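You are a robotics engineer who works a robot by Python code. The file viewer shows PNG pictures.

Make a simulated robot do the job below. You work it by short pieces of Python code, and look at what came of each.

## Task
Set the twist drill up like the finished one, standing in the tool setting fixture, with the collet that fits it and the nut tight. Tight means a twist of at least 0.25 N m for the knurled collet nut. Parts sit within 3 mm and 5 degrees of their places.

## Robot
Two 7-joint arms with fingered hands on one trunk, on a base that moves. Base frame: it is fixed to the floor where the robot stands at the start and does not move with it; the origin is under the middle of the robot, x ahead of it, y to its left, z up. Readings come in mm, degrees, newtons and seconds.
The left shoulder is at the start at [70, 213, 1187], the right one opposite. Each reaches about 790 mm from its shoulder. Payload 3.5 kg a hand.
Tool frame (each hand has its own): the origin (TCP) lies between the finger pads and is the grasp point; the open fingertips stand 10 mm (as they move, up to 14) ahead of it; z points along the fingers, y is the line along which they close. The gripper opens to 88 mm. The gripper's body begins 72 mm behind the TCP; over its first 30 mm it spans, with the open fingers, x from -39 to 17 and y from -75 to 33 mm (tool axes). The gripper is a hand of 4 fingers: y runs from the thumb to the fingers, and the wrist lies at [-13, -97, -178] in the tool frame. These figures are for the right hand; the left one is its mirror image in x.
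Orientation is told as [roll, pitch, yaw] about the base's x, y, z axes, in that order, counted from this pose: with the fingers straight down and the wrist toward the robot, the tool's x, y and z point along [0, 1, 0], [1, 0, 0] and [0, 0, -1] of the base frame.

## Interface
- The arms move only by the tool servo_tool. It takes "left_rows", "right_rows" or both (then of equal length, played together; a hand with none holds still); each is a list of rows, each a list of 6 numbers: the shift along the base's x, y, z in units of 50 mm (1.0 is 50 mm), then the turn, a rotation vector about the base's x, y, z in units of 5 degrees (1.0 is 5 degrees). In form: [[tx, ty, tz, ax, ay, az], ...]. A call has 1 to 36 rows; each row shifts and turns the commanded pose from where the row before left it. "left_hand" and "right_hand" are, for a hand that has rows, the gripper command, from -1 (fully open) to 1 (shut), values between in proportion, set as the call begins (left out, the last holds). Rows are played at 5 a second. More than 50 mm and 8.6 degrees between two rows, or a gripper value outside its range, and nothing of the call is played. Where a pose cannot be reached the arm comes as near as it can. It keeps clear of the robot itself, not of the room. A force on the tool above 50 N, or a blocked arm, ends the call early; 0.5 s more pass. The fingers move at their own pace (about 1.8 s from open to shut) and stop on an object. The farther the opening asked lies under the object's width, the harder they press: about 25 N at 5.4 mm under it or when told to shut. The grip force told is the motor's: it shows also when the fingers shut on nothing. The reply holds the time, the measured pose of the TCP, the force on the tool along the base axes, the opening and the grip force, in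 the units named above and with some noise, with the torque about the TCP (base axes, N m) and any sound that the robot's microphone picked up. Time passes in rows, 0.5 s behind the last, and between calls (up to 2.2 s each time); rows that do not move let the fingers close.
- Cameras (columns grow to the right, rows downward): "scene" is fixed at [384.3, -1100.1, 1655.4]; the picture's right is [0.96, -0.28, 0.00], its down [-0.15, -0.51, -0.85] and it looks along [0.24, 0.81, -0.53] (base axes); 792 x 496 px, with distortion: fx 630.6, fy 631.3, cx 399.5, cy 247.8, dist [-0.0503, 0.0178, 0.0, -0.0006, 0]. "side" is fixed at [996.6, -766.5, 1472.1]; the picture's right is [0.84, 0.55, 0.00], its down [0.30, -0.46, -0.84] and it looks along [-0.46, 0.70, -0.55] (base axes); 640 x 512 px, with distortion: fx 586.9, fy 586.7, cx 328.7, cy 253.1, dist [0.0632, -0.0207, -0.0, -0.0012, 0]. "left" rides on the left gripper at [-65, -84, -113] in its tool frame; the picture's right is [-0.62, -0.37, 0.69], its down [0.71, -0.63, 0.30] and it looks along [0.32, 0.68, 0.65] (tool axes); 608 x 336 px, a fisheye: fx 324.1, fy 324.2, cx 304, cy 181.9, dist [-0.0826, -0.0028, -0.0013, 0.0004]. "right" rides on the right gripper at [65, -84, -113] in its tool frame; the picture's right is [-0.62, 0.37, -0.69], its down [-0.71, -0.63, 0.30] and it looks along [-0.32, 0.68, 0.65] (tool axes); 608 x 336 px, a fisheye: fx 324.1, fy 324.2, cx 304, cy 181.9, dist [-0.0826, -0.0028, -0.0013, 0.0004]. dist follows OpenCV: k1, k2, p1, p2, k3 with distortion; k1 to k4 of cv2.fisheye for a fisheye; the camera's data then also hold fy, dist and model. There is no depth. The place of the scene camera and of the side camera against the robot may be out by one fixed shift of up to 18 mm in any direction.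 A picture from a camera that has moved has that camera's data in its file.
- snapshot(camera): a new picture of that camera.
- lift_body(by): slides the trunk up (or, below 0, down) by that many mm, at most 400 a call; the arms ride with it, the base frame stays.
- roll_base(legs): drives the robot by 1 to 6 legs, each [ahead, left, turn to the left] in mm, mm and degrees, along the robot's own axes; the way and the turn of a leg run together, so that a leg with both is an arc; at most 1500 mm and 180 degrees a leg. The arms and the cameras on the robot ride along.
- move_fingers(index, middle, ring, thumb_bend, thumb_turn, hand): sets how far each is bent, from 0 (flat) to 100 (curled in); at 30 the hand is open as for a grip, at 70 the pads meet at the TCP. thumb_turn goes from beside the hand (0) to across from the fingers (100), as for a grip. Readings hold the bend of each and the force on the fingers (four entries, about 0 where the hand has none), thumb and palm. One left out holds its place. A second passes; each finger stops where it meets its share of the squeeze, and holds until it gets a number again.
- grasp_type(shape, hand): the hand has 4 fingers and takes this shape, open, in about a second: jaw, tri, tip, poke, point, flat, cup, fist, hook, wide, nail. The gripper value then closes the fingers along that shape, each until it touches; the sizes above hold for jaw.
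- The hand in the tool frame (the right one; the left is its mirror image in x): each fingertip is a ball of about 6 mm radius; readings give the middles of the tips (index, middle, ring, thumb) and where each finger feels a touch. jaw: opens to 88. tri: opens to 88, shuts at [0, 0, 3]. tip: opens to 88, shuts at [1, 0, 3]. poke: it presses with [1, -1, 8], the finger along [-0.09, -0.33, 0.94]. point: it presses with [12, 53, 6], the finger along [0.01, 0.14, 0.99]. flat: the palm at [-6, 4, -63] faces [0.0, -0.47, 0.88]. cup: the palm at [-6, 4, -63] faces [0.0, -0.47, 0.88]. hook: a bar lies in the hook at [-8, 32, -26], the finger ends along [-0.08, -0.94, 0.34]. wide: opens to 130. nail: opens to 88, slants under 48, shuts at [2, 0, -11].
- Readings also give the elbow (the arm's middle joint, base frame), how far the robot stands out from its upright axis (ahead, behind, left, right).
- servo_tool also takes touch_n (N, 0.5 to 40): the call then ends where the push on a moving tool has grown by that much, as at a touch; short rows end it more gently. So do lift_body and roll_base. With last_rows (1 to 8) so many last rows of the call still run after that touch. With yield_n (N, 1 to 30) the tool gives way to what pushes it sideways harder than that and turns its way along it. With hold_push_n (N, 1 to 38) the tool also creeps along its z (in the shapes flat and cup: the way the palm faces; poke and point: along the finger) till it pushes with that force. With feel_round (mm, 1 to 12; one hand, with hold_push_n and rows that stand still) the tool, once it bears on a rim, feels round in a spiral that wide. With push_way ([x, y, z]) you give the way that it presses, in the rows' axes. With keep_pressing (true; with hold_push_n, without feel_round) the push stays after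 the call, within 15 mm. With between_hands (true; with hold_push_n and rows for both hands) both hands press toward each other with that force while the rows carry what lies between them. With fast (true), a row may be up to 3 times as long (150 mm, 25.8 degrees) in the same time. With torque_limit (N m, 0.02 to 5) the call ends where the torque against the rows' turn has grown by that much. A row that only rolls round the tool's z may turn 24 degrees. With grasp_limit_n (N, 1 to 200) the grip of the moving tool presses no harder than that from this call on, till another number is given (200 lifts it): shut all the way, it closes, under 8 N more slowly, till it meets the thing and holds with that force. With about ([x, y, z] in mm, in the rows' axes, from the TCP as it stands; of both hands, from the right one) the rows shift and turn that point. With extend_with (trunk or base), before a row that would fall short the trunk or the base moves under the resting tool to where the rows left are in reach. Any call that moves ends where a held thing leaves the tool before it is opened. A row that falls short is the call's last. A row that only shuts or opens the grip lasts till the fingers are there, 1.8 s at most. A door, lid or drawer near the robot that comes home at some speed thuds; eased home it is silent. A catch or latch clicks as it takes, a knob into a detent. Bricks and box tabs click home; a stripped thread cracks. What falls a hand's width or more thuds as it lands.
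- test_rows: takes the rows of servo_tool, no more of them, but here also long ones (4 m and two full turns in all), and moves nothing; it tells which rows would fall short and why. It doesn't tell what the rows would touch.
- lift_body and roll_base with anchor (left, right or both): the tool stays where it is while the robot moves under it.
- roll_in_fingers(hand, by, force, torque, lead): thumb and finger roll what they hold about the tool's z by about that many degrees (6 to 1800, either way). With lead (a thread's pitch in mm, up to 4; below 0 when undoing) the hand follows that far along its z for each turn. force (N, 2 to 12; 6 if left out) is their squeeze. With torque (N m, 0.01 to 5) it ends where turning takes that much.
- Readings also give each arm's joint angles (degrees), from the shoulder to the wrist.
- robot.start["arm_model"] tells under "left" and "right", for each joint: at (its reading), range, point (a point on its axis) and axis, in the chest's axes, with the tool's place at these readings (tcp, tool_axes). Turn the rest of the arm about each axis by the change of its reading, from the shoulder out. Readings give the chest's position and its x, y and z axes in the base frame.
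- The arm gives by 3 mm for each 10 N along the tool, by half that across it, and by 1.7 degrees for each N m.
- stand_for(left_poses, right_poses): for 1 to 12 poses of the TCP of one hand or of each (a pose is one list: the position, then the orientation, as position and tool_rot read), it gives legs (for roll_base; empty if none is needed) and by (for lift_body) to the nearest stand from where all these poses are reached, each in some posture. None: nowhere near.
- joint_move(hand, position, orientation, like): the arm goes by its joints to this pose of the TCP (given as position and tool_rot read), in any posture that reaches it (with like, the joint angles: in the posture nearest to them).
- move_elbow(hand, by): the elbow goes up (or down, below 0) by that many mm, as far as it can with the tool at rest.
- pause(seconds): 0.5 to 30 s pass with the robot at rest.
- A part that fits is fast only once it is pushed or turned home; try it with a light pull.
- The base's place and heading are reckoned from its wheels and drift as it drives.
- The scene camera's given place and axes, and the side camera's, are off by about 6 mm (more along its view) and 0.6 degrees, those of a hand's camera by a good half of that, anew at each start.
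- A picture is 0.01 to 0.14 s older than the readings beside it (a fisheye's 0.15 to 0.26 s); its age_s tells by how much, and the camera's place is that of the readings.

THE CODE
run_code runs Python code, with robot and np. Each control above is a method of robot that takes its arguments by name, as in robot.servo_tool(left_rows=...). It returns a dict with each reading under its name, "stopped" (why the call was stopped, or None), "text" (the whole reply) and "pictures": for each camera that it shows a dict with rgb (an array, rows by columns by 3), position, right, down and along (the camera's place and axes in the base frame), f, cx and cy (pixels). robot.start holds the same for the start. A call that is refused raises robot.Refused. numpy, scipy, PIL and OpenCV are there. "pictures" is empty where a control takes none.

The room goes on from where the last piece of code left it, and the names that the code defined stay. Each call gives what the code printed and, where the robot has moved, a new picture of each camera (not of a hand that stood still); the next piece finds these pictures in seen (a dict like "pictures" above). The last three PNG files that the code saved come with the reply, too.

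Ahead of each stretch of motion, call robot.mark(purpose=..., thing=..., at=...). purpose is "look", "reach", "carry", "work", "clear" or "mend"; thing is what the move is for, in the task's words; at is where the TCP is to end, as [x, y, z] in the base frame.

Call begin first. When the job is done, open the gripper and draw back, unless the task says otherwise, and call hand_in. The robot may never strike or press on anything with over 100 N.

Request:
begin()

```text
The code runs in /workdir/runs/start0.
time_s: 0.0
left_position: [529.8, 136.9, 1142.0]
left_tool_rot: [0.1, 0.1, -0.1]
left_force: [-0.9, -0.2, -0.4]
left_ft_torque: [0.01, 0.02, -0.02]
left_width: 87.5
left_grip_force: 0.0
left_shape: jaw
left_bend: [30.0, 30.0, 30.0, 30.0, 97.0]
left_finger forces: [0.0, 0.0, 0.0, 0.0, 0.1, 0.1]
left_fingertips: [[-4.8, 49.3, 2.4], [9.6, 50.3, 1.8], [22.6, 50.7, -0.2], [0.3, -50.1, 1.0]]
left_joint angles: [149.8, 22.8, 46.6, 106.2, 52.0, -11.2, -10.9]
left_elbow: [229.1, 307.8, 1419.1]
right_position: [475.6, -299.5, 1069.1]
right_tool_rot: [0.0, 0.2, 0.0]
right_force: [1.0, -1.2, 0.4]
right_ft_torque: [0.02, -0.02, -0.01]
right_width: 87.6
right_grip_force: 0.0
right_shape: jaw
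right_bend: [30.0, 30.0, 30.0, 30.0, 97.0]
right_finger forces: [0.1, 0.1, 0.0, 0.0, 0.0, 0.0]
right_fingertips: [[4.8, 49.0, 1.9], [-8.8, 49.9, 2.9], [-22.9, 50.2, -0.6], [0.1, -50.4, 0.9]]
right_joint angles: [154.0, -11.3, -37.4, 123.3, -37.7, -0.7, -9.4]
right_elbow: [218.1, -171.3, 1436.8]
trunk travel left (down, up): [-750.0, 90.0]
robot x, y, heading: [1.8, -1.1, 0.1]
stands out: [593.0, 265.0, 379.0, 353.0]
chest position: [3.3, -1.1, 1186.7]
chest axes: [[1.0, 0.0, -0.0029], [0.0, 1.0, 0.0], [0.0029, 0.0, 1.0]]
at 0 s; pictures: scene, right, left, side
```

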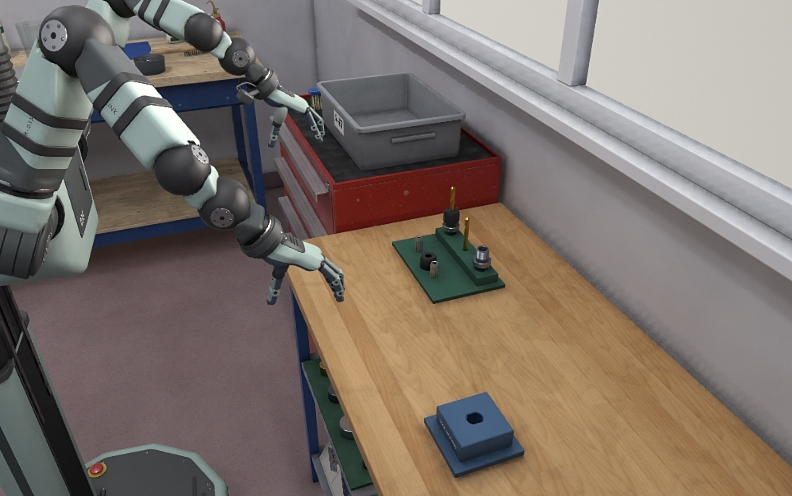

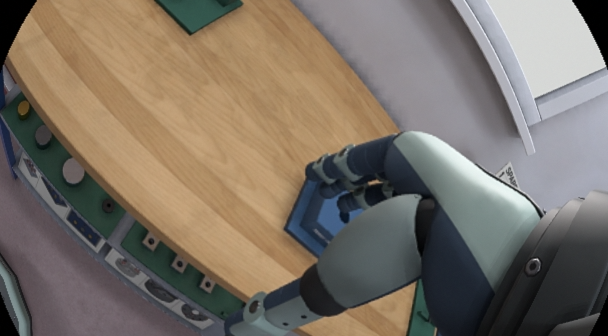

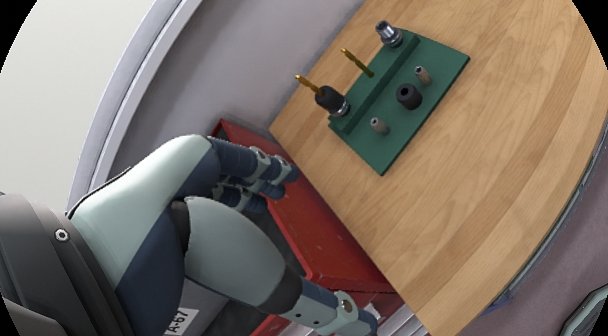

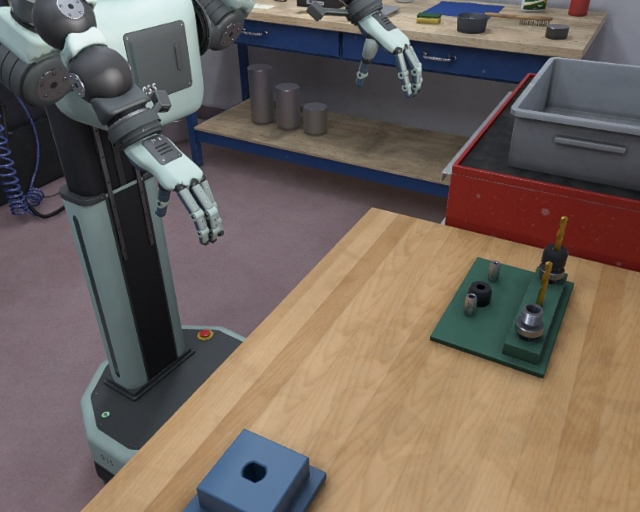

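```python
import cv2, pickle
from PIL import Image
S=robot.start
print(S.keys())
for k,p in S['pictures'].items():
    print(k,{a:(b if a!='rgb' else b.shape) for a,b in p.items()})
print(S['arm_model'])
def crop(p,box,s,name):
    im=Image.fromarray(p['rgb']).crop(box); im=im.resize((im.width*s,im.height*s),Image.BICUBIC); im.save(name)
P0=S['pictures']
crop(P0['scene'],(380,170,520,310),7,'a.png')
crop(P0['side'],(420,200,590,390),6,'b.png')
crop(P0['left'],(280,5,480,185),6,'c.png')
```

```text
dict_keys(['stopped', 'text', 'time_s', 'left_position', 'left_tool_rot', 'left_force', 'left_ft_torque', 'left_width', 'left_grip_force', 'left_shape', 'left_bend', 'left_finger forces', 'left_fingertips', 'left_joint angles', 'left_elbow', 'right_position', 'right_tool_rot', 'right_force', 'right_ft_torque', 'right_width', 'right_grip_force', 'right_shape', 'right_bend', 'right_finger forces', 'right_fingertips', 'right_joint angles', 'right_elbow', 'trunk travel left (down, up)', 'robot x, y, heading', 'stands out', 'chest position', 'chest axes', 'pictures', 'arm_model'])
scene {'position': array([  384.3, -1100.1,  1655.4]), 'right': array([ 0.9591, -0.283 ,  0.    ]), 'down': array([-0.1502, -0.5089, -0.8476]), 'along': array([ 0.2399,  0.813 , -0.5306]), 'f': 630.6, 'cx': 399.5, 'cy': 247.8, 'fy': 631.3, 'dist': array([-0.0503,  0.0178,  0.    , -0.0006,  0.    ]), 'model': 'radial', 'age_s': 0.133, 'rgb': (496, 792, 3)}
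right {'position': array([ 390.9, -233.7, 1182.4]), 'right': array([ 0.3692, -0.6197,  0.6925]), 'down': array([-0.6301, -0.7147, -0.3037]), 'along': array([ 0.6831, -0.3242, -0.6544]), 'f': 324.1, 'cx': 304.0, 'cy': 181.9, 'fy': 324.2, 'dist': array([-0.0826, -0.0028, -0.0013,  0.0004]), 'model': 'fisheye', 'age_s': 0.175, 'rgb': (336, 608, 3)}
left {'position': array([ 445.8,   71.4, 1255. ]), 'right': array([-0.3689, -0.6193, -0.6931]), 'down': array([-0.6294,  0.7151, -0.304 ]), 'along': array([ 0.6839,  0.3241, -0.6536]), 'f': 324.1, 'cx': 304.0, 'cy': 181.9, 'fy': 324.2, 'dist': array([-0.0826, -0.0028, -0.0013,  0.0004]), 'model': 'fisheye', 'age_s': 0.174, 'rgb': (336, 608, 3)}
side {'position': array([ 996.6, -766.5, 1472.1]), 'right': array([0.8384, 0.5451, 0.    ]), 'down': array([ 0.2989, -0.4597, -0.8363]), 'along': array([-0.4559,  0.7011, -0.5483]), 'f': 586.9, 'cx': 328.7, 'cy': 253.1, 'fy': 586.7, 'dist': array([ 0.0632, -0.0207, -0.    , -0.0012,  0.    ]), 'model': 'radial', 'age_s': 0.13, 'rgb': (512, 640, 3)}
{'left': {'at': [149.79, 22.8, 46.57, 106.23, 51.98, -11.21, -10.88], 'range': [[-66.0, 170.0], [-23.0, 147.0], [-147.0, 147.0], [2.0, 144.0], [-84.0, 84.0], [-115.0, 115.0], [-172.0, 172.0]], 'point': [[66.6, 145.4, 0.3], [66.6, 212.9, 0.3], [107.5, 247.2, 71.0], [224.1, 307.9, 232.9], [370.9, 146.9, 183.4], [424.8, 149.5, 135.3], [458.1, 149.5, 91.6]], 'axis': [[0.0, -1.0, 0.0], [-0.8656, 0.0, 0.5007], [-0.4616, -0.3876, -0.7979], [0.4952, 0.6337, -0.5943], [0.6489, 0.1851, 0.7381], [0.1501, -0.982, 0.1143], [-0.6056, 0.0, 0.7958]], 'slides': [False, False, False, False, False, False, False], 'tcp': [522.5, 136.9, -42.0], 'tool_axes': [[0.0001, 1.0, 0.0], [1.0, -0.0001, 0.0048], [0.0048, 0.0, -1.0]]}, 'right': {'at': [154.05, -11.31, -37.37, 123.34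, -37.69, -0.65, -9.41], 'range': [[-66.0, 170.0], [-23.0, 147.0], [-147.0, 147.0], [2.0, 144.0], [-84.0, 84.0], [-115.0, 115.0], [-172.0, 172.0]], 'point': [[66.6, -145.4, 0.4], [66.6, -212.8, 0.4], [104.4, -195.5, 78.5], [214.7, -172.2, 254.0], [327.3, -311.0, 119.8], [371.7, -311.1, 62.8], [405.0, -311.2, 19.0]], 'axis': [[0.0, -1.0, 0.0], [0.9004, 0.0, -0.4351], [0.4266, 0.1961, 0.8829], [0.4787, 0.7793, -0.4044], [-0.7782, 0.1632, -0.6065], [-0.1301, -0.9866, -0.0986], [0.6056, -0.0004, -0.7958]], 'slides': [False, False, False, False, False, False, False], 'tcp': [469.4, -298.6, -114.6], 'tool_axes': [[0.0, 1.0, -0.0004], [1.0, 0.0, 0.0047], [0.0047, -0.0004, -1.0]]}}
at 0 s; pictures: a.png, b.png, c.png
```

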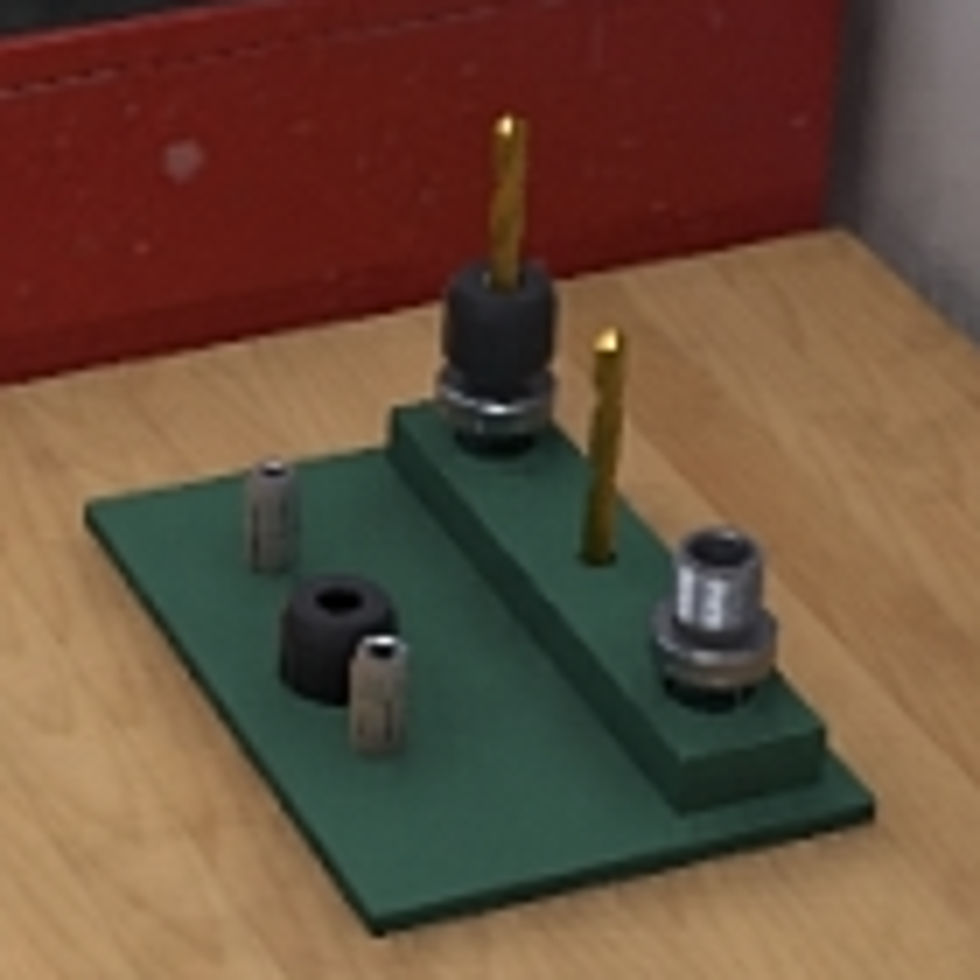

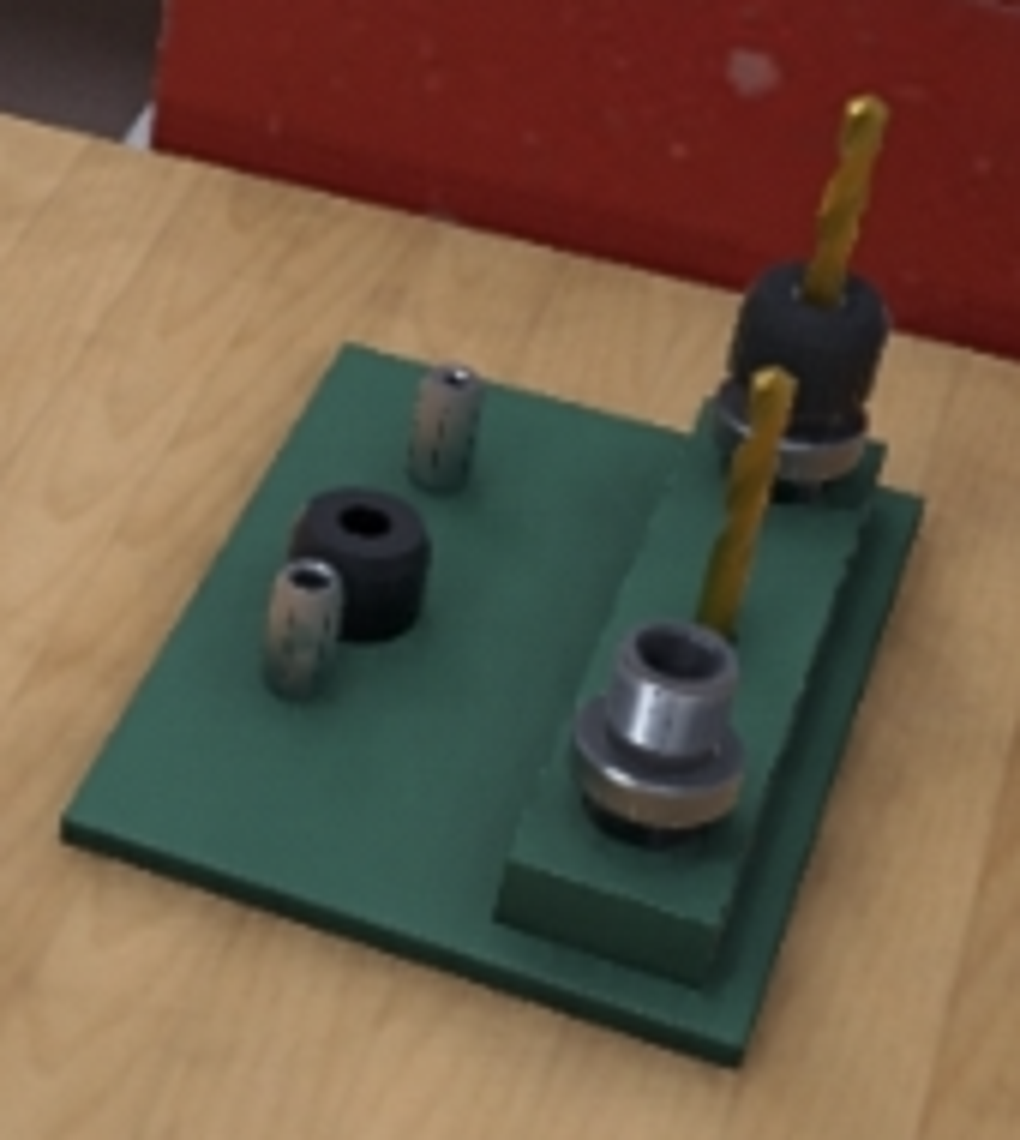

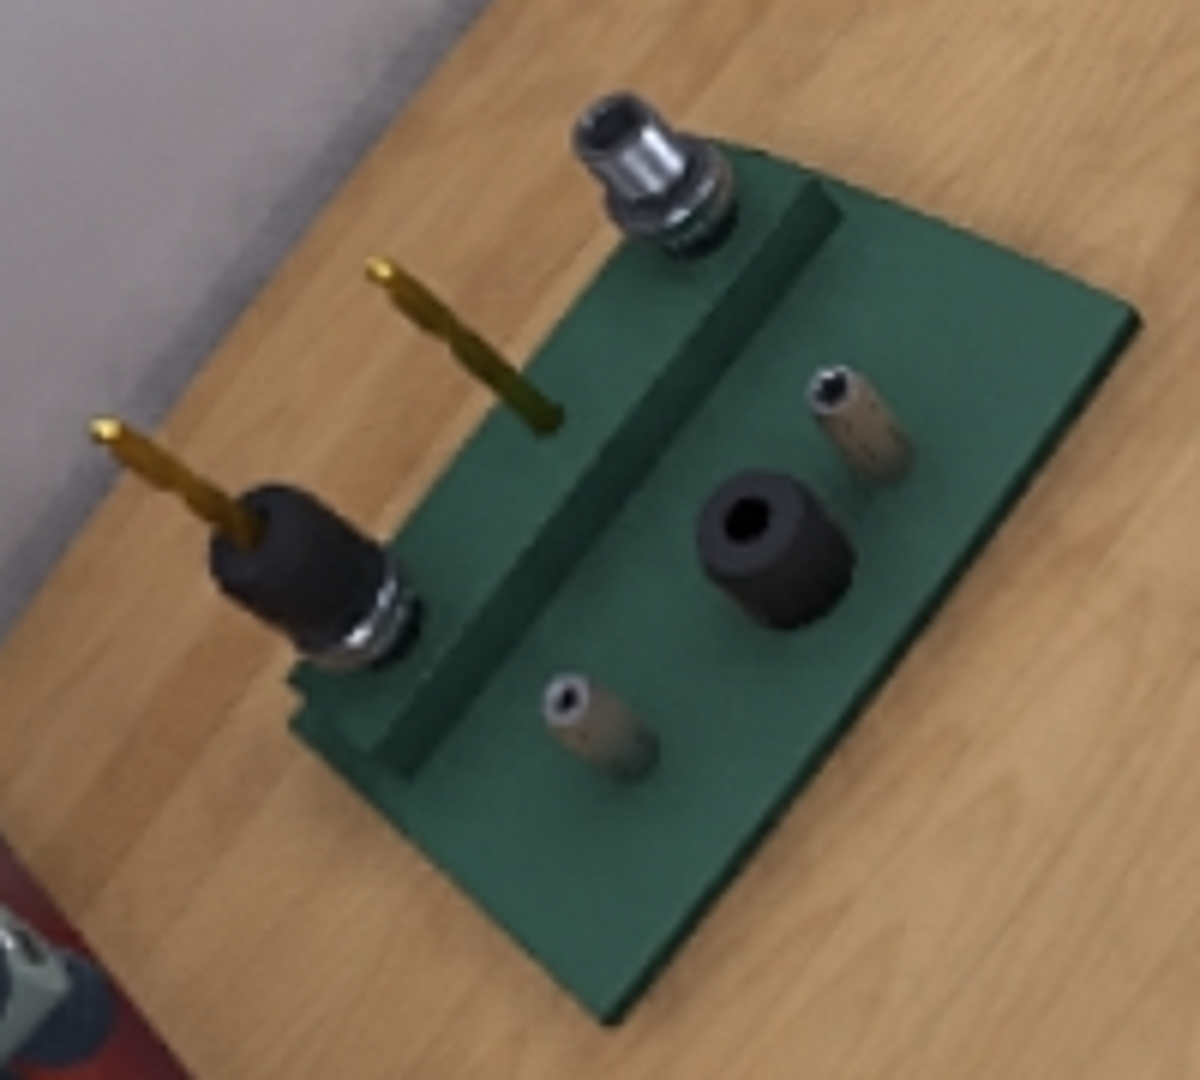

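```python
def snap(cam,n=6):
    ims=[];p=None
    for i in range(n):
        r=robot.snapshot(camera=cam)
        p=dict(r['pictures'][cam]); ims.append(p['rgb'].astype(float))
    p['rgb']=np.clip(np.mean(ims,0)+.5,0,255).astype(np.uint8)
    return p
A={c:snap(c) for c in ['scene','side','left','right']}
def crop(p,box,s,name,gam=1.0):
    a=p['rgb']
    if gam!=1: a=(255*(a/255.)**gam).astype(np.uint8)
    im=Image.fromarray(a).crop(box); im=im.resize((im.width*s,im.height*s),Image.BICUBIC); im.save(name)
crop(A['scene'],(415,380,535,485),8,'a.png',.8)
crop(A['side'],(175,420,335,512),7,'b.png',.8)
crop(A['right'],(270,150,450,336),6,'c.png',.8)
for c in A: print(c,A[c]['position'])
```

```text
scene [  384.3 -1100.1  1655.4]
side [ 996.6 -766.5 1472.1]
left [ 445.8   71.4 1255. ]
right [ 390.9 -233.7 1182.4]
at 0 s; pictures: a.png, b.png, c.png
```

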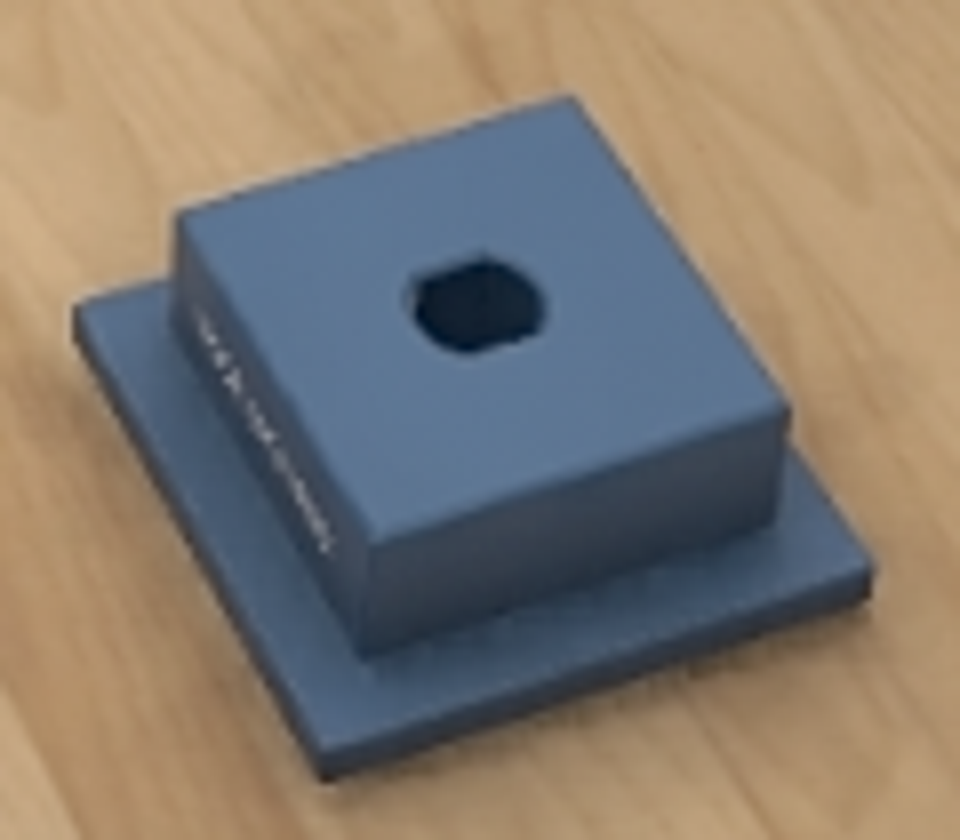

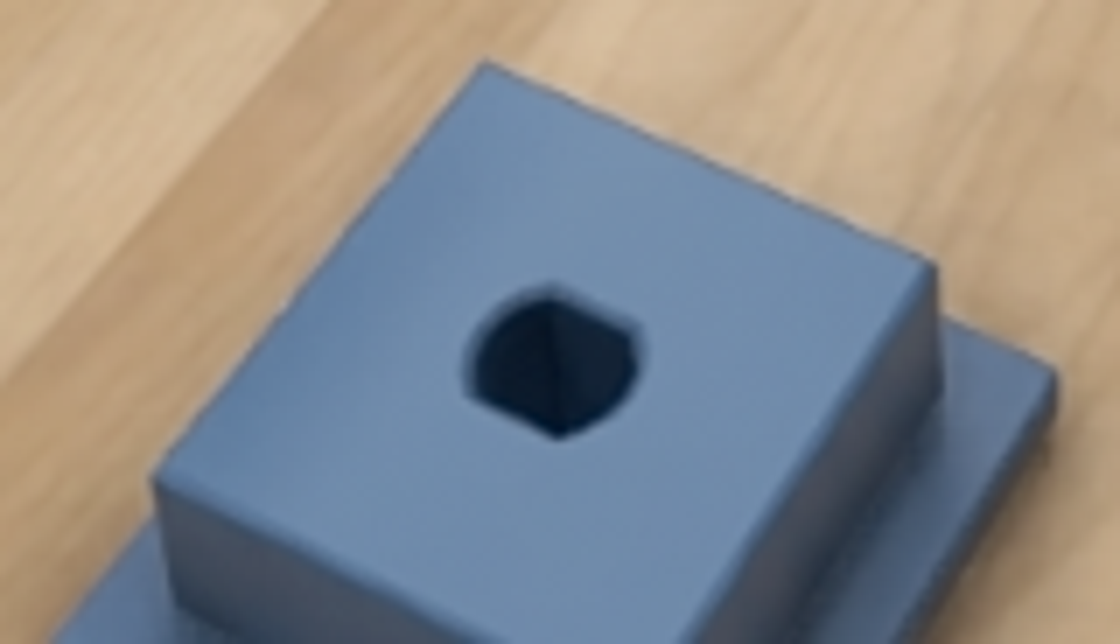

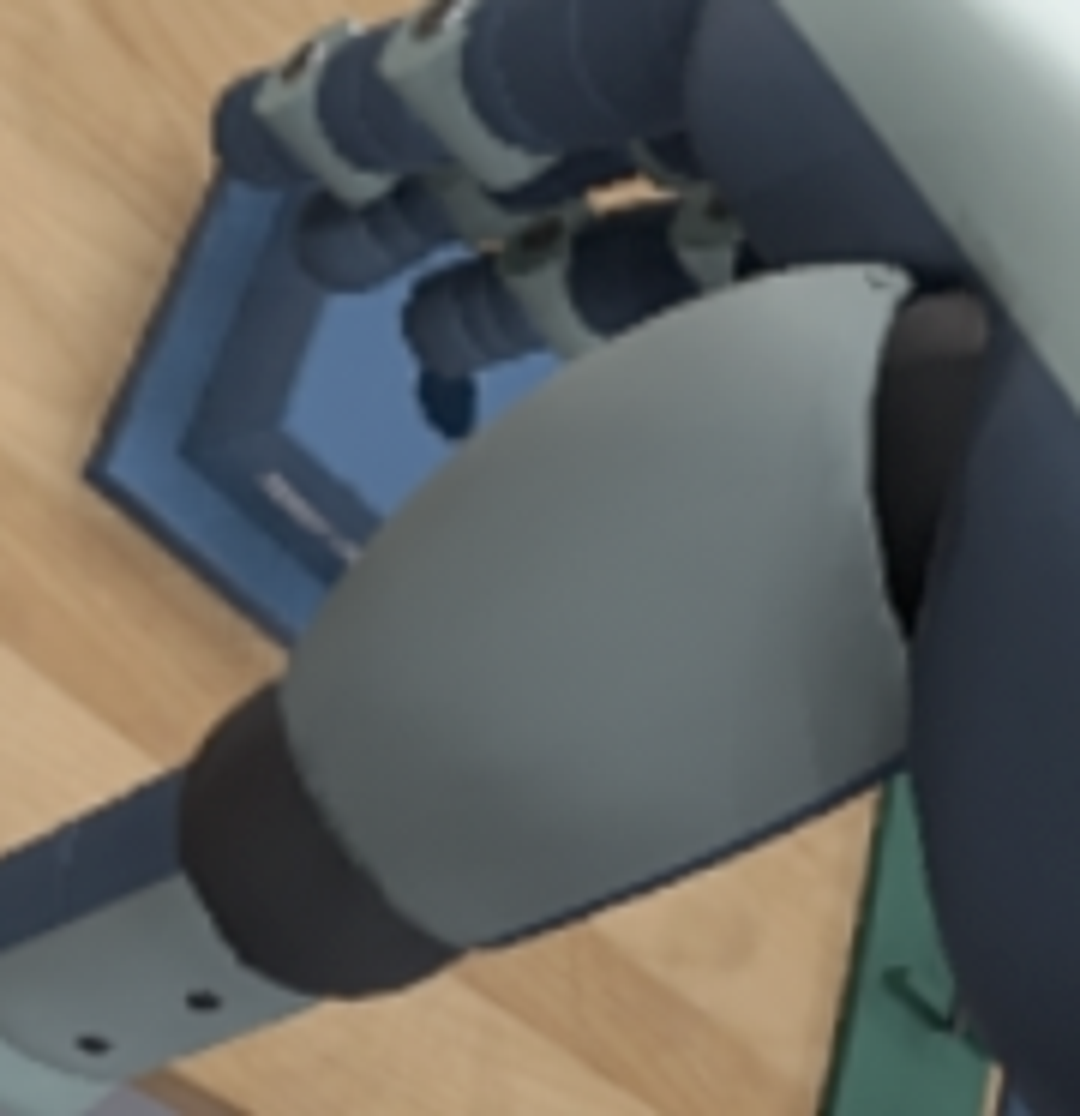

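```python
crop(A['right'],(0,0,608,336),2,'a.png',.8)
crop(A['right'],(380,250,480,336),9,'b.png',.8)
crop(A['scene'],(0,0,792,496),2,'c.png',.8)
```

```text
at 0 s; pictures: a.png, b.png, c.png
```

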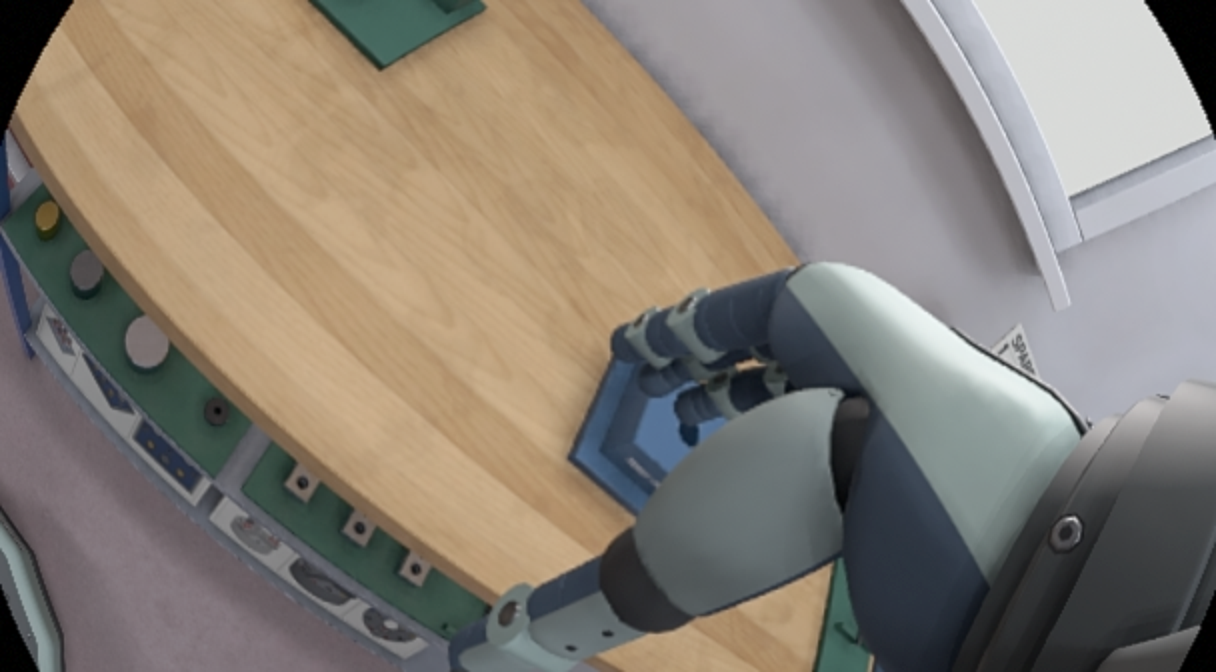

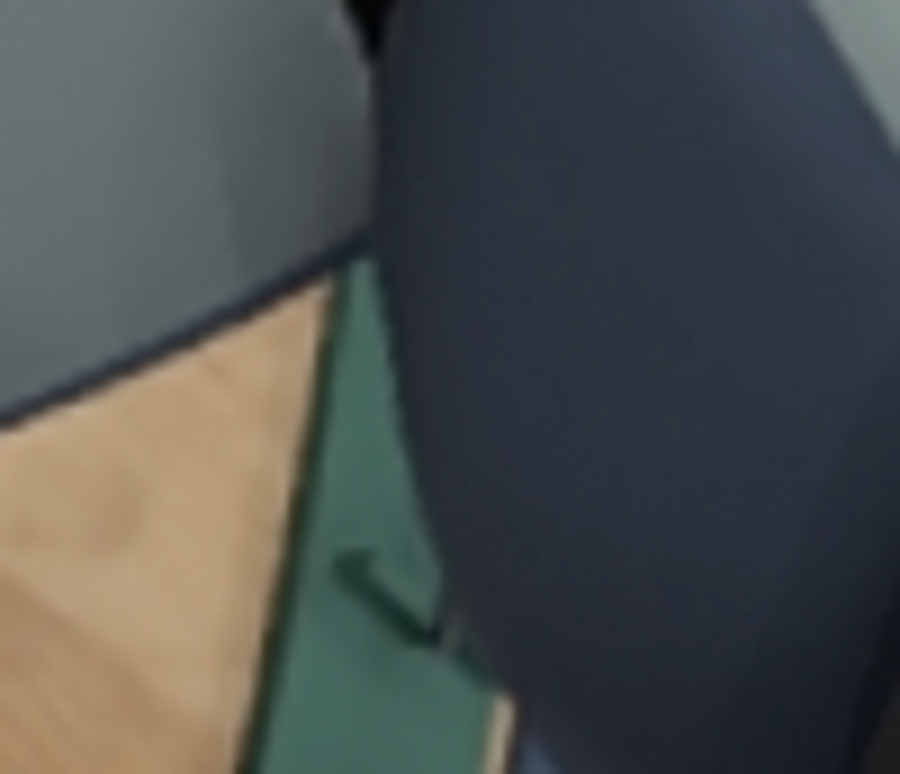

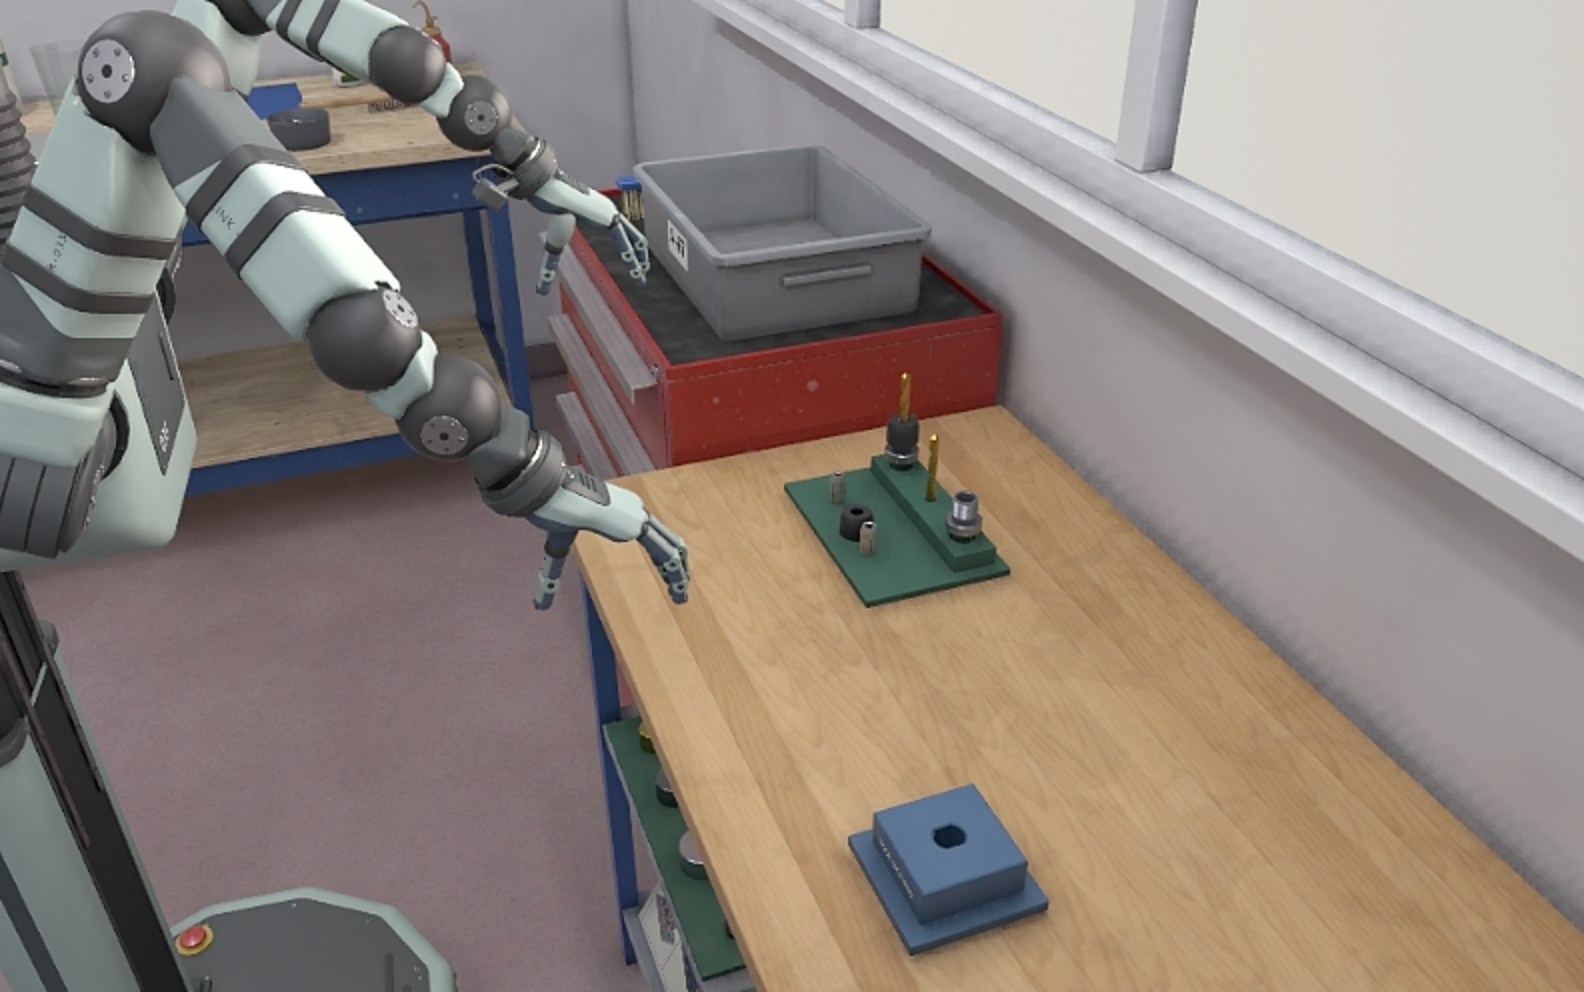

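```python
from scipy.optimize import least_squares
from scipy.spatial.transform import Rotation as Rot
np.set_printoptions(precision=2,suppress=True,linewidth=160)
def camR(p):
    R=np.array([p['right'],p['down'],p['along']],float)
    u,_,vt=np.linalg.svd(R); return u@vt
def proj(p,X):
    X=np.atleast_2d(np.array(X,float)); c=(X-p['position'])@camR(p).T
    d=p['dist']
    if p['model']=='fisheye':
        r=np.hypot(c[:,0],c[:,1]); th=np.arctan2(r,c[:,2])
        td=th*(1+d[0]*th**2+d[1]*th**4+d[2]*th**6+d[3]*th**8)
        x=c[:,0]/np.maximum(r,1e-9)*td; y=c[:,1]/np.maximum(r,1e-9)*td
    else:
        a=c[:,0]/c[:,2]; b=c[:,1]/c[:,2]; r2=a*a+b*b; k=1+d[0]*r2+d[1]*r2**2+d[4]*r2**3
        x=a*k+2*d[2]*a*b+d[3]*(r2+2*a*a); y=b*k+d[2]*(r2+2*b*b)+2*d[3]*a*b
    return np.c_[x*p['f']+p['cx'],y*p['fy']+p['cy']]
def ray(p,uv):
    K=np.array([[p['f'],0,p['cx']],[0,p['fy'],p['cy']],[0,0,1.]]); uv=np.array(uv,float).reshape(1,1,2)
    if p['model']=='fisheye':
        x=(uv[0,0,0]-p['cx'])/p['f']; y=(uv[0,0,1]-p['cy'])/p['fy']; td=np.hypot(x,y); th=td; d=p['dist']
        for i in range(30): th=td/(1+d[0]*th**2+d[1]*th**4+d[2]*th**6+d[3]*th**8)
        c=np.array([x/td*np.sin(th),y/td*np.sin(th),np.cos(th)])
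    else:
        q=cv2.undistortPoints(uv,K,np.array(p['dist'],float))[0,0]; c=np.r_[q,1]; c/=np.linalg.norm(c)
    return camR(p).T@c
def tri(obs):
    M=np.zeros((3,3));b=np.zeros(3)
    for p,uv in obs:
        d=ray(p,uv); Q=np.eye(3)-np.outer(d,d); M+=Q; b+=Q@p['position']
    X=np.linalg.solve(M,b); return X,[ (proj(p,X)[0]-uv).round(1) for p,uv in obs]
def onz(p,uv,z):
    d=ray(p,uv); return p['position']+d*(z-p['position'][2])/d[2]
def px(o,s,uv): return np.array(o)+(np.array(uv)+.5)/s-.5
sc=lambda *uv:('scene',px((380,170),7,uv)); si=lambda *uv:('side',px((420,200),6,uv)); le=lambda *uv:('left',px((280,5),6,uv))
sc2=lambda *uv:('scene',px((415,380),8,uv)); si2=lambda *uv:('side',px((175,420),7,uv)); ri2=lambda *uv:('right',px((270,150),6,uv)); ri=lambda *uv:('right',px((0,0),2,uv))
OBS={
'T1':[sc(86,507),si(345,343),le(607,1015)],
'T2':[sc(378,921),si(62,822),le(1136,310),ri(381,65)],
'T3':[sc(874,800),si(742,1048),ri(485,4)],
'T4':[si(924,497),le(290,722)],
'B2':[sc(682,760),si(503,864),le(815,178)],
'B3':[sc(825,727),si(718,927)],
'B1':[sc(391,411),le(370,755)],
'B4':[si(885,443),le(287,682)],
'fin_tip':[sc(509,116),si(868,98),le(97,425)],
'drill_tip':[sc(611,329),si(775,368),le(372,265)],
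'drill_base':[sc(598,556),le(547,418)],
'holder_top':[sc(720,548),si(679,657),le(611,125)],
'nut_top':[sc(339,597),si(365,520),le(747,518)],
'cA_top':[sc(381,647),si(310,575),le(831,387)],
'cB_top':[sc(273,468),si(456,376),le(567,698)],
'fin_nut':[sc(504,280),si(820,293),le(243,528)],
'F_hole':[sc2(477,303),si2(555,360)],
'F1':[sc2(178,214),si2(484,60),ri2(282,425)],
'F4':[sc2(570,94),si2(935,264)],
'F2':[sc2(373,541),si2(154,478)],
'G1':[sc2(73,305),ri2(95,468)],
}
for k,o in OBS.items():
    X,e=tri([(A[c],uv) for c,uv in o]); print(k,X,e)
```

```text
T1 [733.   143.98 867.42] [array([ 0.3, -1.5]), array([0.3, 0.9]), array([1.9, 0.8])]
T2 [754.36 -99.31 860.85] [array([ 0.1, -1.6]), array([2.2, 1.6]), array([3.8, 0.6]), array([-0.2, -1.3])]
T3 [920.66 -86.4  862.06] [array([-0.7, -1.2]), array([0.4, 1.3]), array([0. , 0.6])]
T4 [900.44 159.77 868.7 ] [array([ 0.4, -0.4]), array([0.5, 0.1])]
B2 [859.21 -77.08 883.86] [array([-0.3, -1.5]), array([2.4, 0.6]), array([2.7, 0.4])]
B3 [906.8  -77.24 885.85] [array([-0.3, -1. ]), array([-0.4,  1.6])]
B1 [843.65 144.24 884.84] [array([ 0.5, -0.7]), array([1.1, 0.6])]
B4 [888.1  147.59 890.15] [array([ 0.4, -0.4]), array([0.5, 0.1])]
fin_tip [ 866.97  114.17 1009.52] [array([-0.8, -0.7]), array([0.7, 1.1]), array([ 0.4, -0.4])]
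drill_tip [873.96  35.99 971.19] [array([-0.9, -1. ]), array([1.4, 1. ]), array([ 1.2, -0.3])]
drill_base [878.42  35.85 885.53] [array([ 0.7, -1.1]), array([1.5, 0.8])]
holder_top [881.39 -43.71 935.88] [array([-0.6, -1.2]), array([1.9, 0.6]), array([2. , 0.1])]
nut_top [782.67  24.49 894.66] [array([-0. , -1.4]), array([1.4, 0.5]), array([2.6, 0.6])]
cA_top [782.51 -16.83 901.99] [array([ 0. , -1.6]), array([1.6, 0.6]), array([2.9, 0.7])]
cB_top [781.82  91.54 903.74] [array([-0.1, -1.1]), array([0.8, 0.6]), array([1.7, 0.4])]
fin_nut [868.34 113.87 950.18] [array([-0.6, -1.4]), array([1.4, 0.7]), array([2.1, 0.1])]
F_hole [ 695.99 -459.26  900.3 ] [array([-0.6, -1.1]), array([-0.5,  1.9])]
F1 [ 649.35 -418.55  901.53] [array([ 0.5, -2.5]), array([1.1, 1.3]), array([-0.7,  3.3])]
F4 [ 736.6  -410.76  899.63] [array([-0.5, -1. ]), array([-0.4,  1.7])]
F2 [ 655.44 -508.02  898.37] [array([-0.5, -0.9]), array([-0.4,  1.5])]
G1 [ 634.84 -403.16  861.96] [array([ 1.6, -1.6]), array([-1.3,  2.4])]
at 0 s; pictures: none, as the robot has not moved
```

```python
for uv in [(288,266),(330,376),(378,494),(500,203),(790,470)]: print('scene',uv,onz(A['scene'],uv,855))
for uv in [(372,208),(230,357),(83,510)]: print('side',uv,onz(A['side'],uv,855))
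for uv in [(228,490),(200,456),(155,445)]: print('base',uv,onz(A['scene'],uv,250),onz(A['scene'],uv,200))
for uv in [(417,282),(408,334),(419,313),(510,165)]: print('spare',uv,onz(A['right'],uv,860))
poses=[[881,-44,925,0,0,0],[881,-44,1000,0,0,0],[782,-17,885,0,0,0],[783,24,880,0,0,0],[876,36,955,0,0,0],[876,36,1020,0,0,0],[696,-459,925,0,0,0],[696,-459,1060,0,0,0]]
r=robot.stand_for(right_poses=poses); print(r['text'])
r=robot.stand_for(right_poses=[p[:5]+[25] for p in poses[:6]]+[p[:5]+[y] for p in poses[6:7] for y in (-60,-30,0,30,60)]); print(r['text'])
```

```text
scene (288, 266) [479.11 123.26 855.  ]
scene (330, 376) [ 501.96 -257.05  855.  ]
scene (378, 494) [ 521.5  -522.95  855.  ]
scene (500, 203) [1071.28  268.02  855.  ]
scene (790, 470) [1144.39 -668.82  855.  ]
side (372, 208) [464.98 223.59 855.  ]
side (230, 357) [ 514.56 -297.54  855.  ]
side (83, 510) [ 539.99 -575.64  855.  ]
base (228, 490) [250.65  34.3  250.  ] [245.9   74.66 200.  ]
base (200, 456) [183.14 168.82 250.  ] [175.99 213.96 200.  ]
base (155, 445) [ 61.33 243.32 250.  ] [ 49.84 291.12 200.  ]
spare (417, 282) [ 791.42 -762.49  860.  ]
spare (408, 334) [ 664.62 -777.47  860.  ]
spare (419, 313) [ 730.73 -802.9   860.  ]
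spare (510, 165) [ 3748.17 -2760.22   860.  ]
legs: [[225.0, 0.0, 0.0], [0.0, 0.0, 15.0]]
by: 0.0
legs: [[225.0, 0.0, 0.0], [0.0, 0.0, 15.0]]
by: 0.0
at 0 s; pictures: scene, side
```

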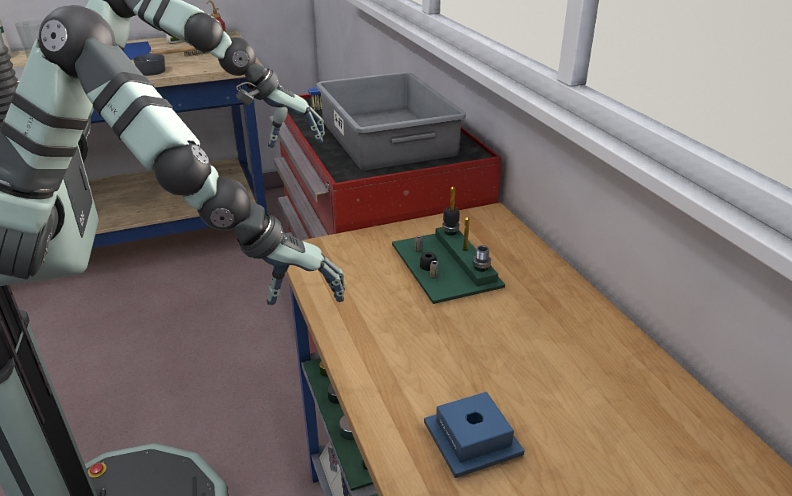

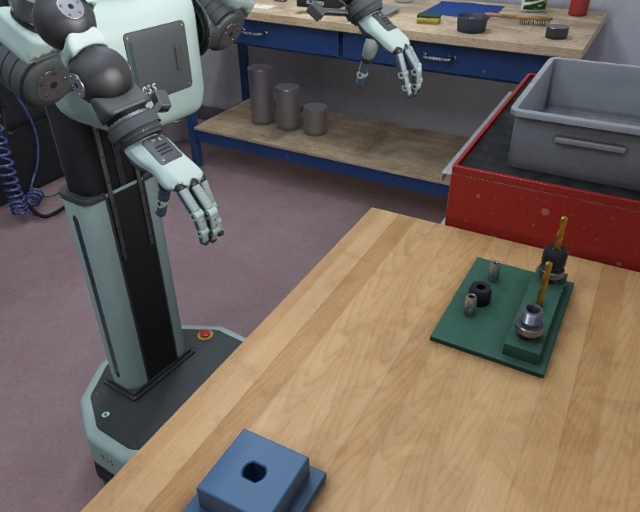

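```python
AM=S['arm_model']
R0=np.array([[0,1,0],[1,0,0],[0,0,-1.]]).T
def Rtool(rpy): return Rot.from_euler('xyz',rpy,degrees=True).as_matrix()@R0
def fk(q,hand='right',full=False):
    m=AM[hand]; R=np.eye(3); t=np.zeros(3); pts=[]
    for i in range(7):
        a=np.array(m['axis'][i]); a=a/np.linalg.norm(a); p=np.array(m['point'][i])
        pts.append(R@p+t)
        Ri=Rot.from_rotvec(a*np.radians(q[i]-m['at'][i])).as_matrix()
        t=R@(p-Ri@p)+t; R=R@Ri
    if full: return pts
    return R@np.array(m['tcp'])+t, R@np.array(m['tool_axes']).T
def ik(pos,Rt,stand,q0=None,hand='right',w=0.02):
    x,y,h,z=stand; Rb=Rot.from_euler('z',h,degrees=True).as_matrix()
    pc=Rb.T@(np.array(pos)-[x,y,z]); Rc=Rb.T@Rt
    rg=np.array(AM[hand]['range']); q0=np.array(AM[hand]['at']) if q0 is None else np.array(q0)
    def f(q):
        p,R=fk(q,hand); return np.r_[p-pc,Rot.from_matrix(R@Rc.T).as_rotvec()*200,w*(q-q0)]
    s=least_squares(f,np.clip(q0,rg[:,0]+4,rg[:,1]-4),bounds=(rg[:,0]+3,rg[:,1]-3))
    return s.x,np.linalg.norm(s.fun[:3]),np.degrees(np.linalg.norm(s.fun[3:6])/200)
for stand in [(190,0,0,1187),(190,60,0,1187),(190,60,5,1187),(190,100,0,1187),(190,60,0,1087)]:
    print(stand)
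    for nm,pos,yaw in [('holder',(881,-44,925),0),('holder',(881,-44,925),25),('collet',(782,-17,890),20),('drill',(876,36,955),25),('drillup',(876,36,1020),25),('fix',(696,-459,930),-40),('fix',(696,-459,930),0),('fix',(696,-459,930),40),('fixup',(696,-459,1060),0)]:
        q,e,ea=ik(pos,Rtool([0,0,yaw]),stand); print('  ',nm,yaw,q.round(0),round(e,1),round(ea,1))
```

```text
(190, 0, 0, 1187)
   holder 0 [107. -20.  -3.  51.   4. -21.  18.] 0.0 0.0
   holder 25 [104. -16. -14.  46. -23. -18.   8.] 0.0 0.0
   collet 20 [119. -20.   4.  83.  -5.   3.   3.] 0.0 0.0
   drill 25 [105. -20.   1.  39.  -8. -28.   2.] 0.0 0.0
   drillup 25 [112. -20.  -1.  40. -12. -33.   6.] 0.0 0.0
   fix -40 [125.   5. -35. 102. -12.   9.  25.] 0.0 0.0
   fix 0 [125.  20. -40.  93. -41.   4. -22.] 0.0 0.0
   fix 40 [118.  35. -35.  67. -61. -24. -47.] 0.0 0.0
   fixup 0 [143.  14. -47.  95. -42. -12. -18.] 0.0 0.0
(190, 60, 0, 1187)
   holder 0 [109. -19. -17.  58. -11. -15.  26.] 0.0 0.0
   holder 25 [106. -10. -16.  50. -27. -15.   3.] 0.0 0.0
   collet 20 [119. -20.  -9.  87. -18.   7.   3.] 0.0 0.0
   drill 25 [109. -18. -13.  48. -23. -20.  10.] 0.0 0.0
   drillup 25 [116. -17. -11.  49. -25. -26.  11.] 0.0 0.0
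   fix -40 [124.  15. -38.  93. -15.   5.  18.] 0.0 0.0
   fix 0 [123.  30. -41.  81. -43.  -4. -23.] 0.0 0.0
   fix 40 [113.  50. -16.  49. -52. -43. -51.] 0.0 0.0
   fixup 0 [141.  24. -47.  82. -43. -19. -20.] 0.0 0.0
(190, 60, 5, 1187)
   holder 0 [112. -16. -18.  66. -11. -10.  26.] 0.0 0.0
   holder 25 [110.  -7. -20.  60. -29. -10.   3.] 0.0 0.0
   collet 20 [119. -20. -16.  93. -23.  12.   6.] 0.0 0.0
   drill 25 [113. -16. -16.  58. -25. -14.  10.] 0.0 0.0
   drillup 25 [120. -15. -15.  59. -27. -20.  11.] 0.0 0.0
   fix -40 [126.  20. -42.  96. -16.   7.  15.] 0.0 0.0
   fix 0 [127.  35. -46.  83. -43.  -3. -27.] 0.0 0.0
   fix 40 [119.  55. -25.  53. -54. -41. -53.] 0.0 0.0
   fixup 0 [146.  28. -54.  85. -43. -19. -23.] 0.0 0.0
(190, 100, 0, 1187)
   holder 0 [110. -15. -18.  60. -13. -13.  22.] 0.0 0.0
   holder 25 [106.  -6. -17.  51. -30. -15.   0.] 0.0 0.0
   collet 20 [117. -20. -18.  89. -26.  10.   3.] 0.0 0.0
   drill 25 [110. -15. -15.  52. -26. -17.   7.] 0.0 0.0
   drillup 25 [118. -14. -13.  53. -28. -23.   8.] 0.0 0.0
   fix -40 [123.  21. -39.  86. -16.   2.  15.] 0.0 0.0
   fix 0 [121.  37. -39.  70. -43. -10. -23.] 0.0 0.0
   fix 40 [105.  58.   9.  38. -33. -60. -66.] 0.1 0.0
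   fixup 0 [140.  32. -46.  72. -43. -25. -20.] 0.0 0.0
(190, 60, 0, 1087)
   holder 0 [121. -19. -16.  60. -15. -24.  26.] 0.0 0.0
   holder 25 [118.  -9. -14.  53. -30. -24.   5.] 0.0 0.0
   collet 20 [134. -20.  -8.  92. -22.  -2.   4.] 0.0 0.0
   drill 25 [119. -16.  -9.  48. -26. -30.  11.] 0.0 0.0
   drillup 25 [123. -13.  -4.  43. -24. -41.   9.] 0.0 0.0
   fix -40 [137.  10. -44.  95. -18.  -7.  16.] 0.0 0.0
   fix 0 [138.  26. -47.  83. -43. -15. -21.] 0.0 0.0
   fix 40 [131.  48. -23.  54. -50. -53. -48.] 0.0 0.0
   fixup 0 [152.  23. -47.  75. -42. -35. -14.] 0.0 0.0
at 0 s; pictures: none, as the robot has not moved
```

```python
LOG=[]
def show(r,h='right'):
    print('t',r['time_s'],'stopped:',r['stopped'])
    for k in ['position','tool_rot','force','ft_torque','width','grip_force','shape','bend','finger forces','fingertips','joint angles']:
        print(' ',k,r.get(h+'_'+k))
    for k in r:
        if k not in S and k not in('pictures',): print(' *',k,r[k])
robot.mark(purpose='reach',thing='tool holder',at=[660,-245,1069])
r=robot.roll_base(legs=[[185,55,0]])
print(r['text'])
rB=r
B={c:snap(c) for c in ['scene','side','left','right']}
crop(B['left'],(0,0,608,336),2,'a.png',.8)
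crop(B['right'],(0,0,608,336),2,'b.png',.8)
```

```text
time_s: 2.4
left_position: [709.4, 191.3, 1141.2]
left_tool_rot: [0.1, 0.1, 0.0]
left_force: [-0.3, -0.4, -0.3]
left_ft_torque: [-0.02, 0.01, 0.01]
left_width: 87.5
left_grip_force: 0.1
left_shape: jaw
left_bend: [30.0, 30.0, 30.0, 30.0, 97.0]
left_finger forces: [0.0, 0.0, 0.0, 0.0, 0.0, 0.1]
left_fingertips: [[-4.8, 49.3, 2.4], [9.6, 50.3, 1.8], [22.6, 50.7, -0.2], [0.3, -50.1, 1.0]]
left_joint angles: [149.9, 22.8, 46.6, 106.3, 52.0, -11.3, -10.9]
left_elbow: [408.6, 362.7, 1418.0]
right_position: [655.8, -244.2, 1070.0]
right_tool_rot: [0.0, 0.2, 0.1]
right_force: [0.5, 0.3, -1.4]
right_ft_torque: [0.03, 0.0, 0.01]
right_width: 87.6
right_grip_force: 0.0
right_shape: jaw
right_bend: [30.0, 30.0, 30.0, 30.0, 97.0]
right_finger forces: [0.0, 0.0, 0.0, 0.1, 0.0, 0.1]
right_fingertips: [[4.8, 49.0, 1.9], [-8.8, 49.9, 2.9], [-22.9, 50.2, -0.6], [0.1, -50.4, 0.9]]
right_joint angles: [154.1, -11.3, -37.4, 123.5, -37.7, -0.7, -9.5]
right_elbow: [396.2, -117.8, 1438.9]
trunk travel left (down, up): [-750.0, 90.0]
robot x, y, heading: [179.2, 51.5, 0.1]
stands out: [593.0, 265.0, 379.0, 353.0]
chest position: [184.4, 53.7, 1185.7]
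chest axes: [[1.0, 0.0018, -0.0028], [-0.0018, 1.0, -0.0001], [0.0028, 0.0001, 1.0]]
at 2 s; pictures: scene, right, left, side, a.png, b.png
```

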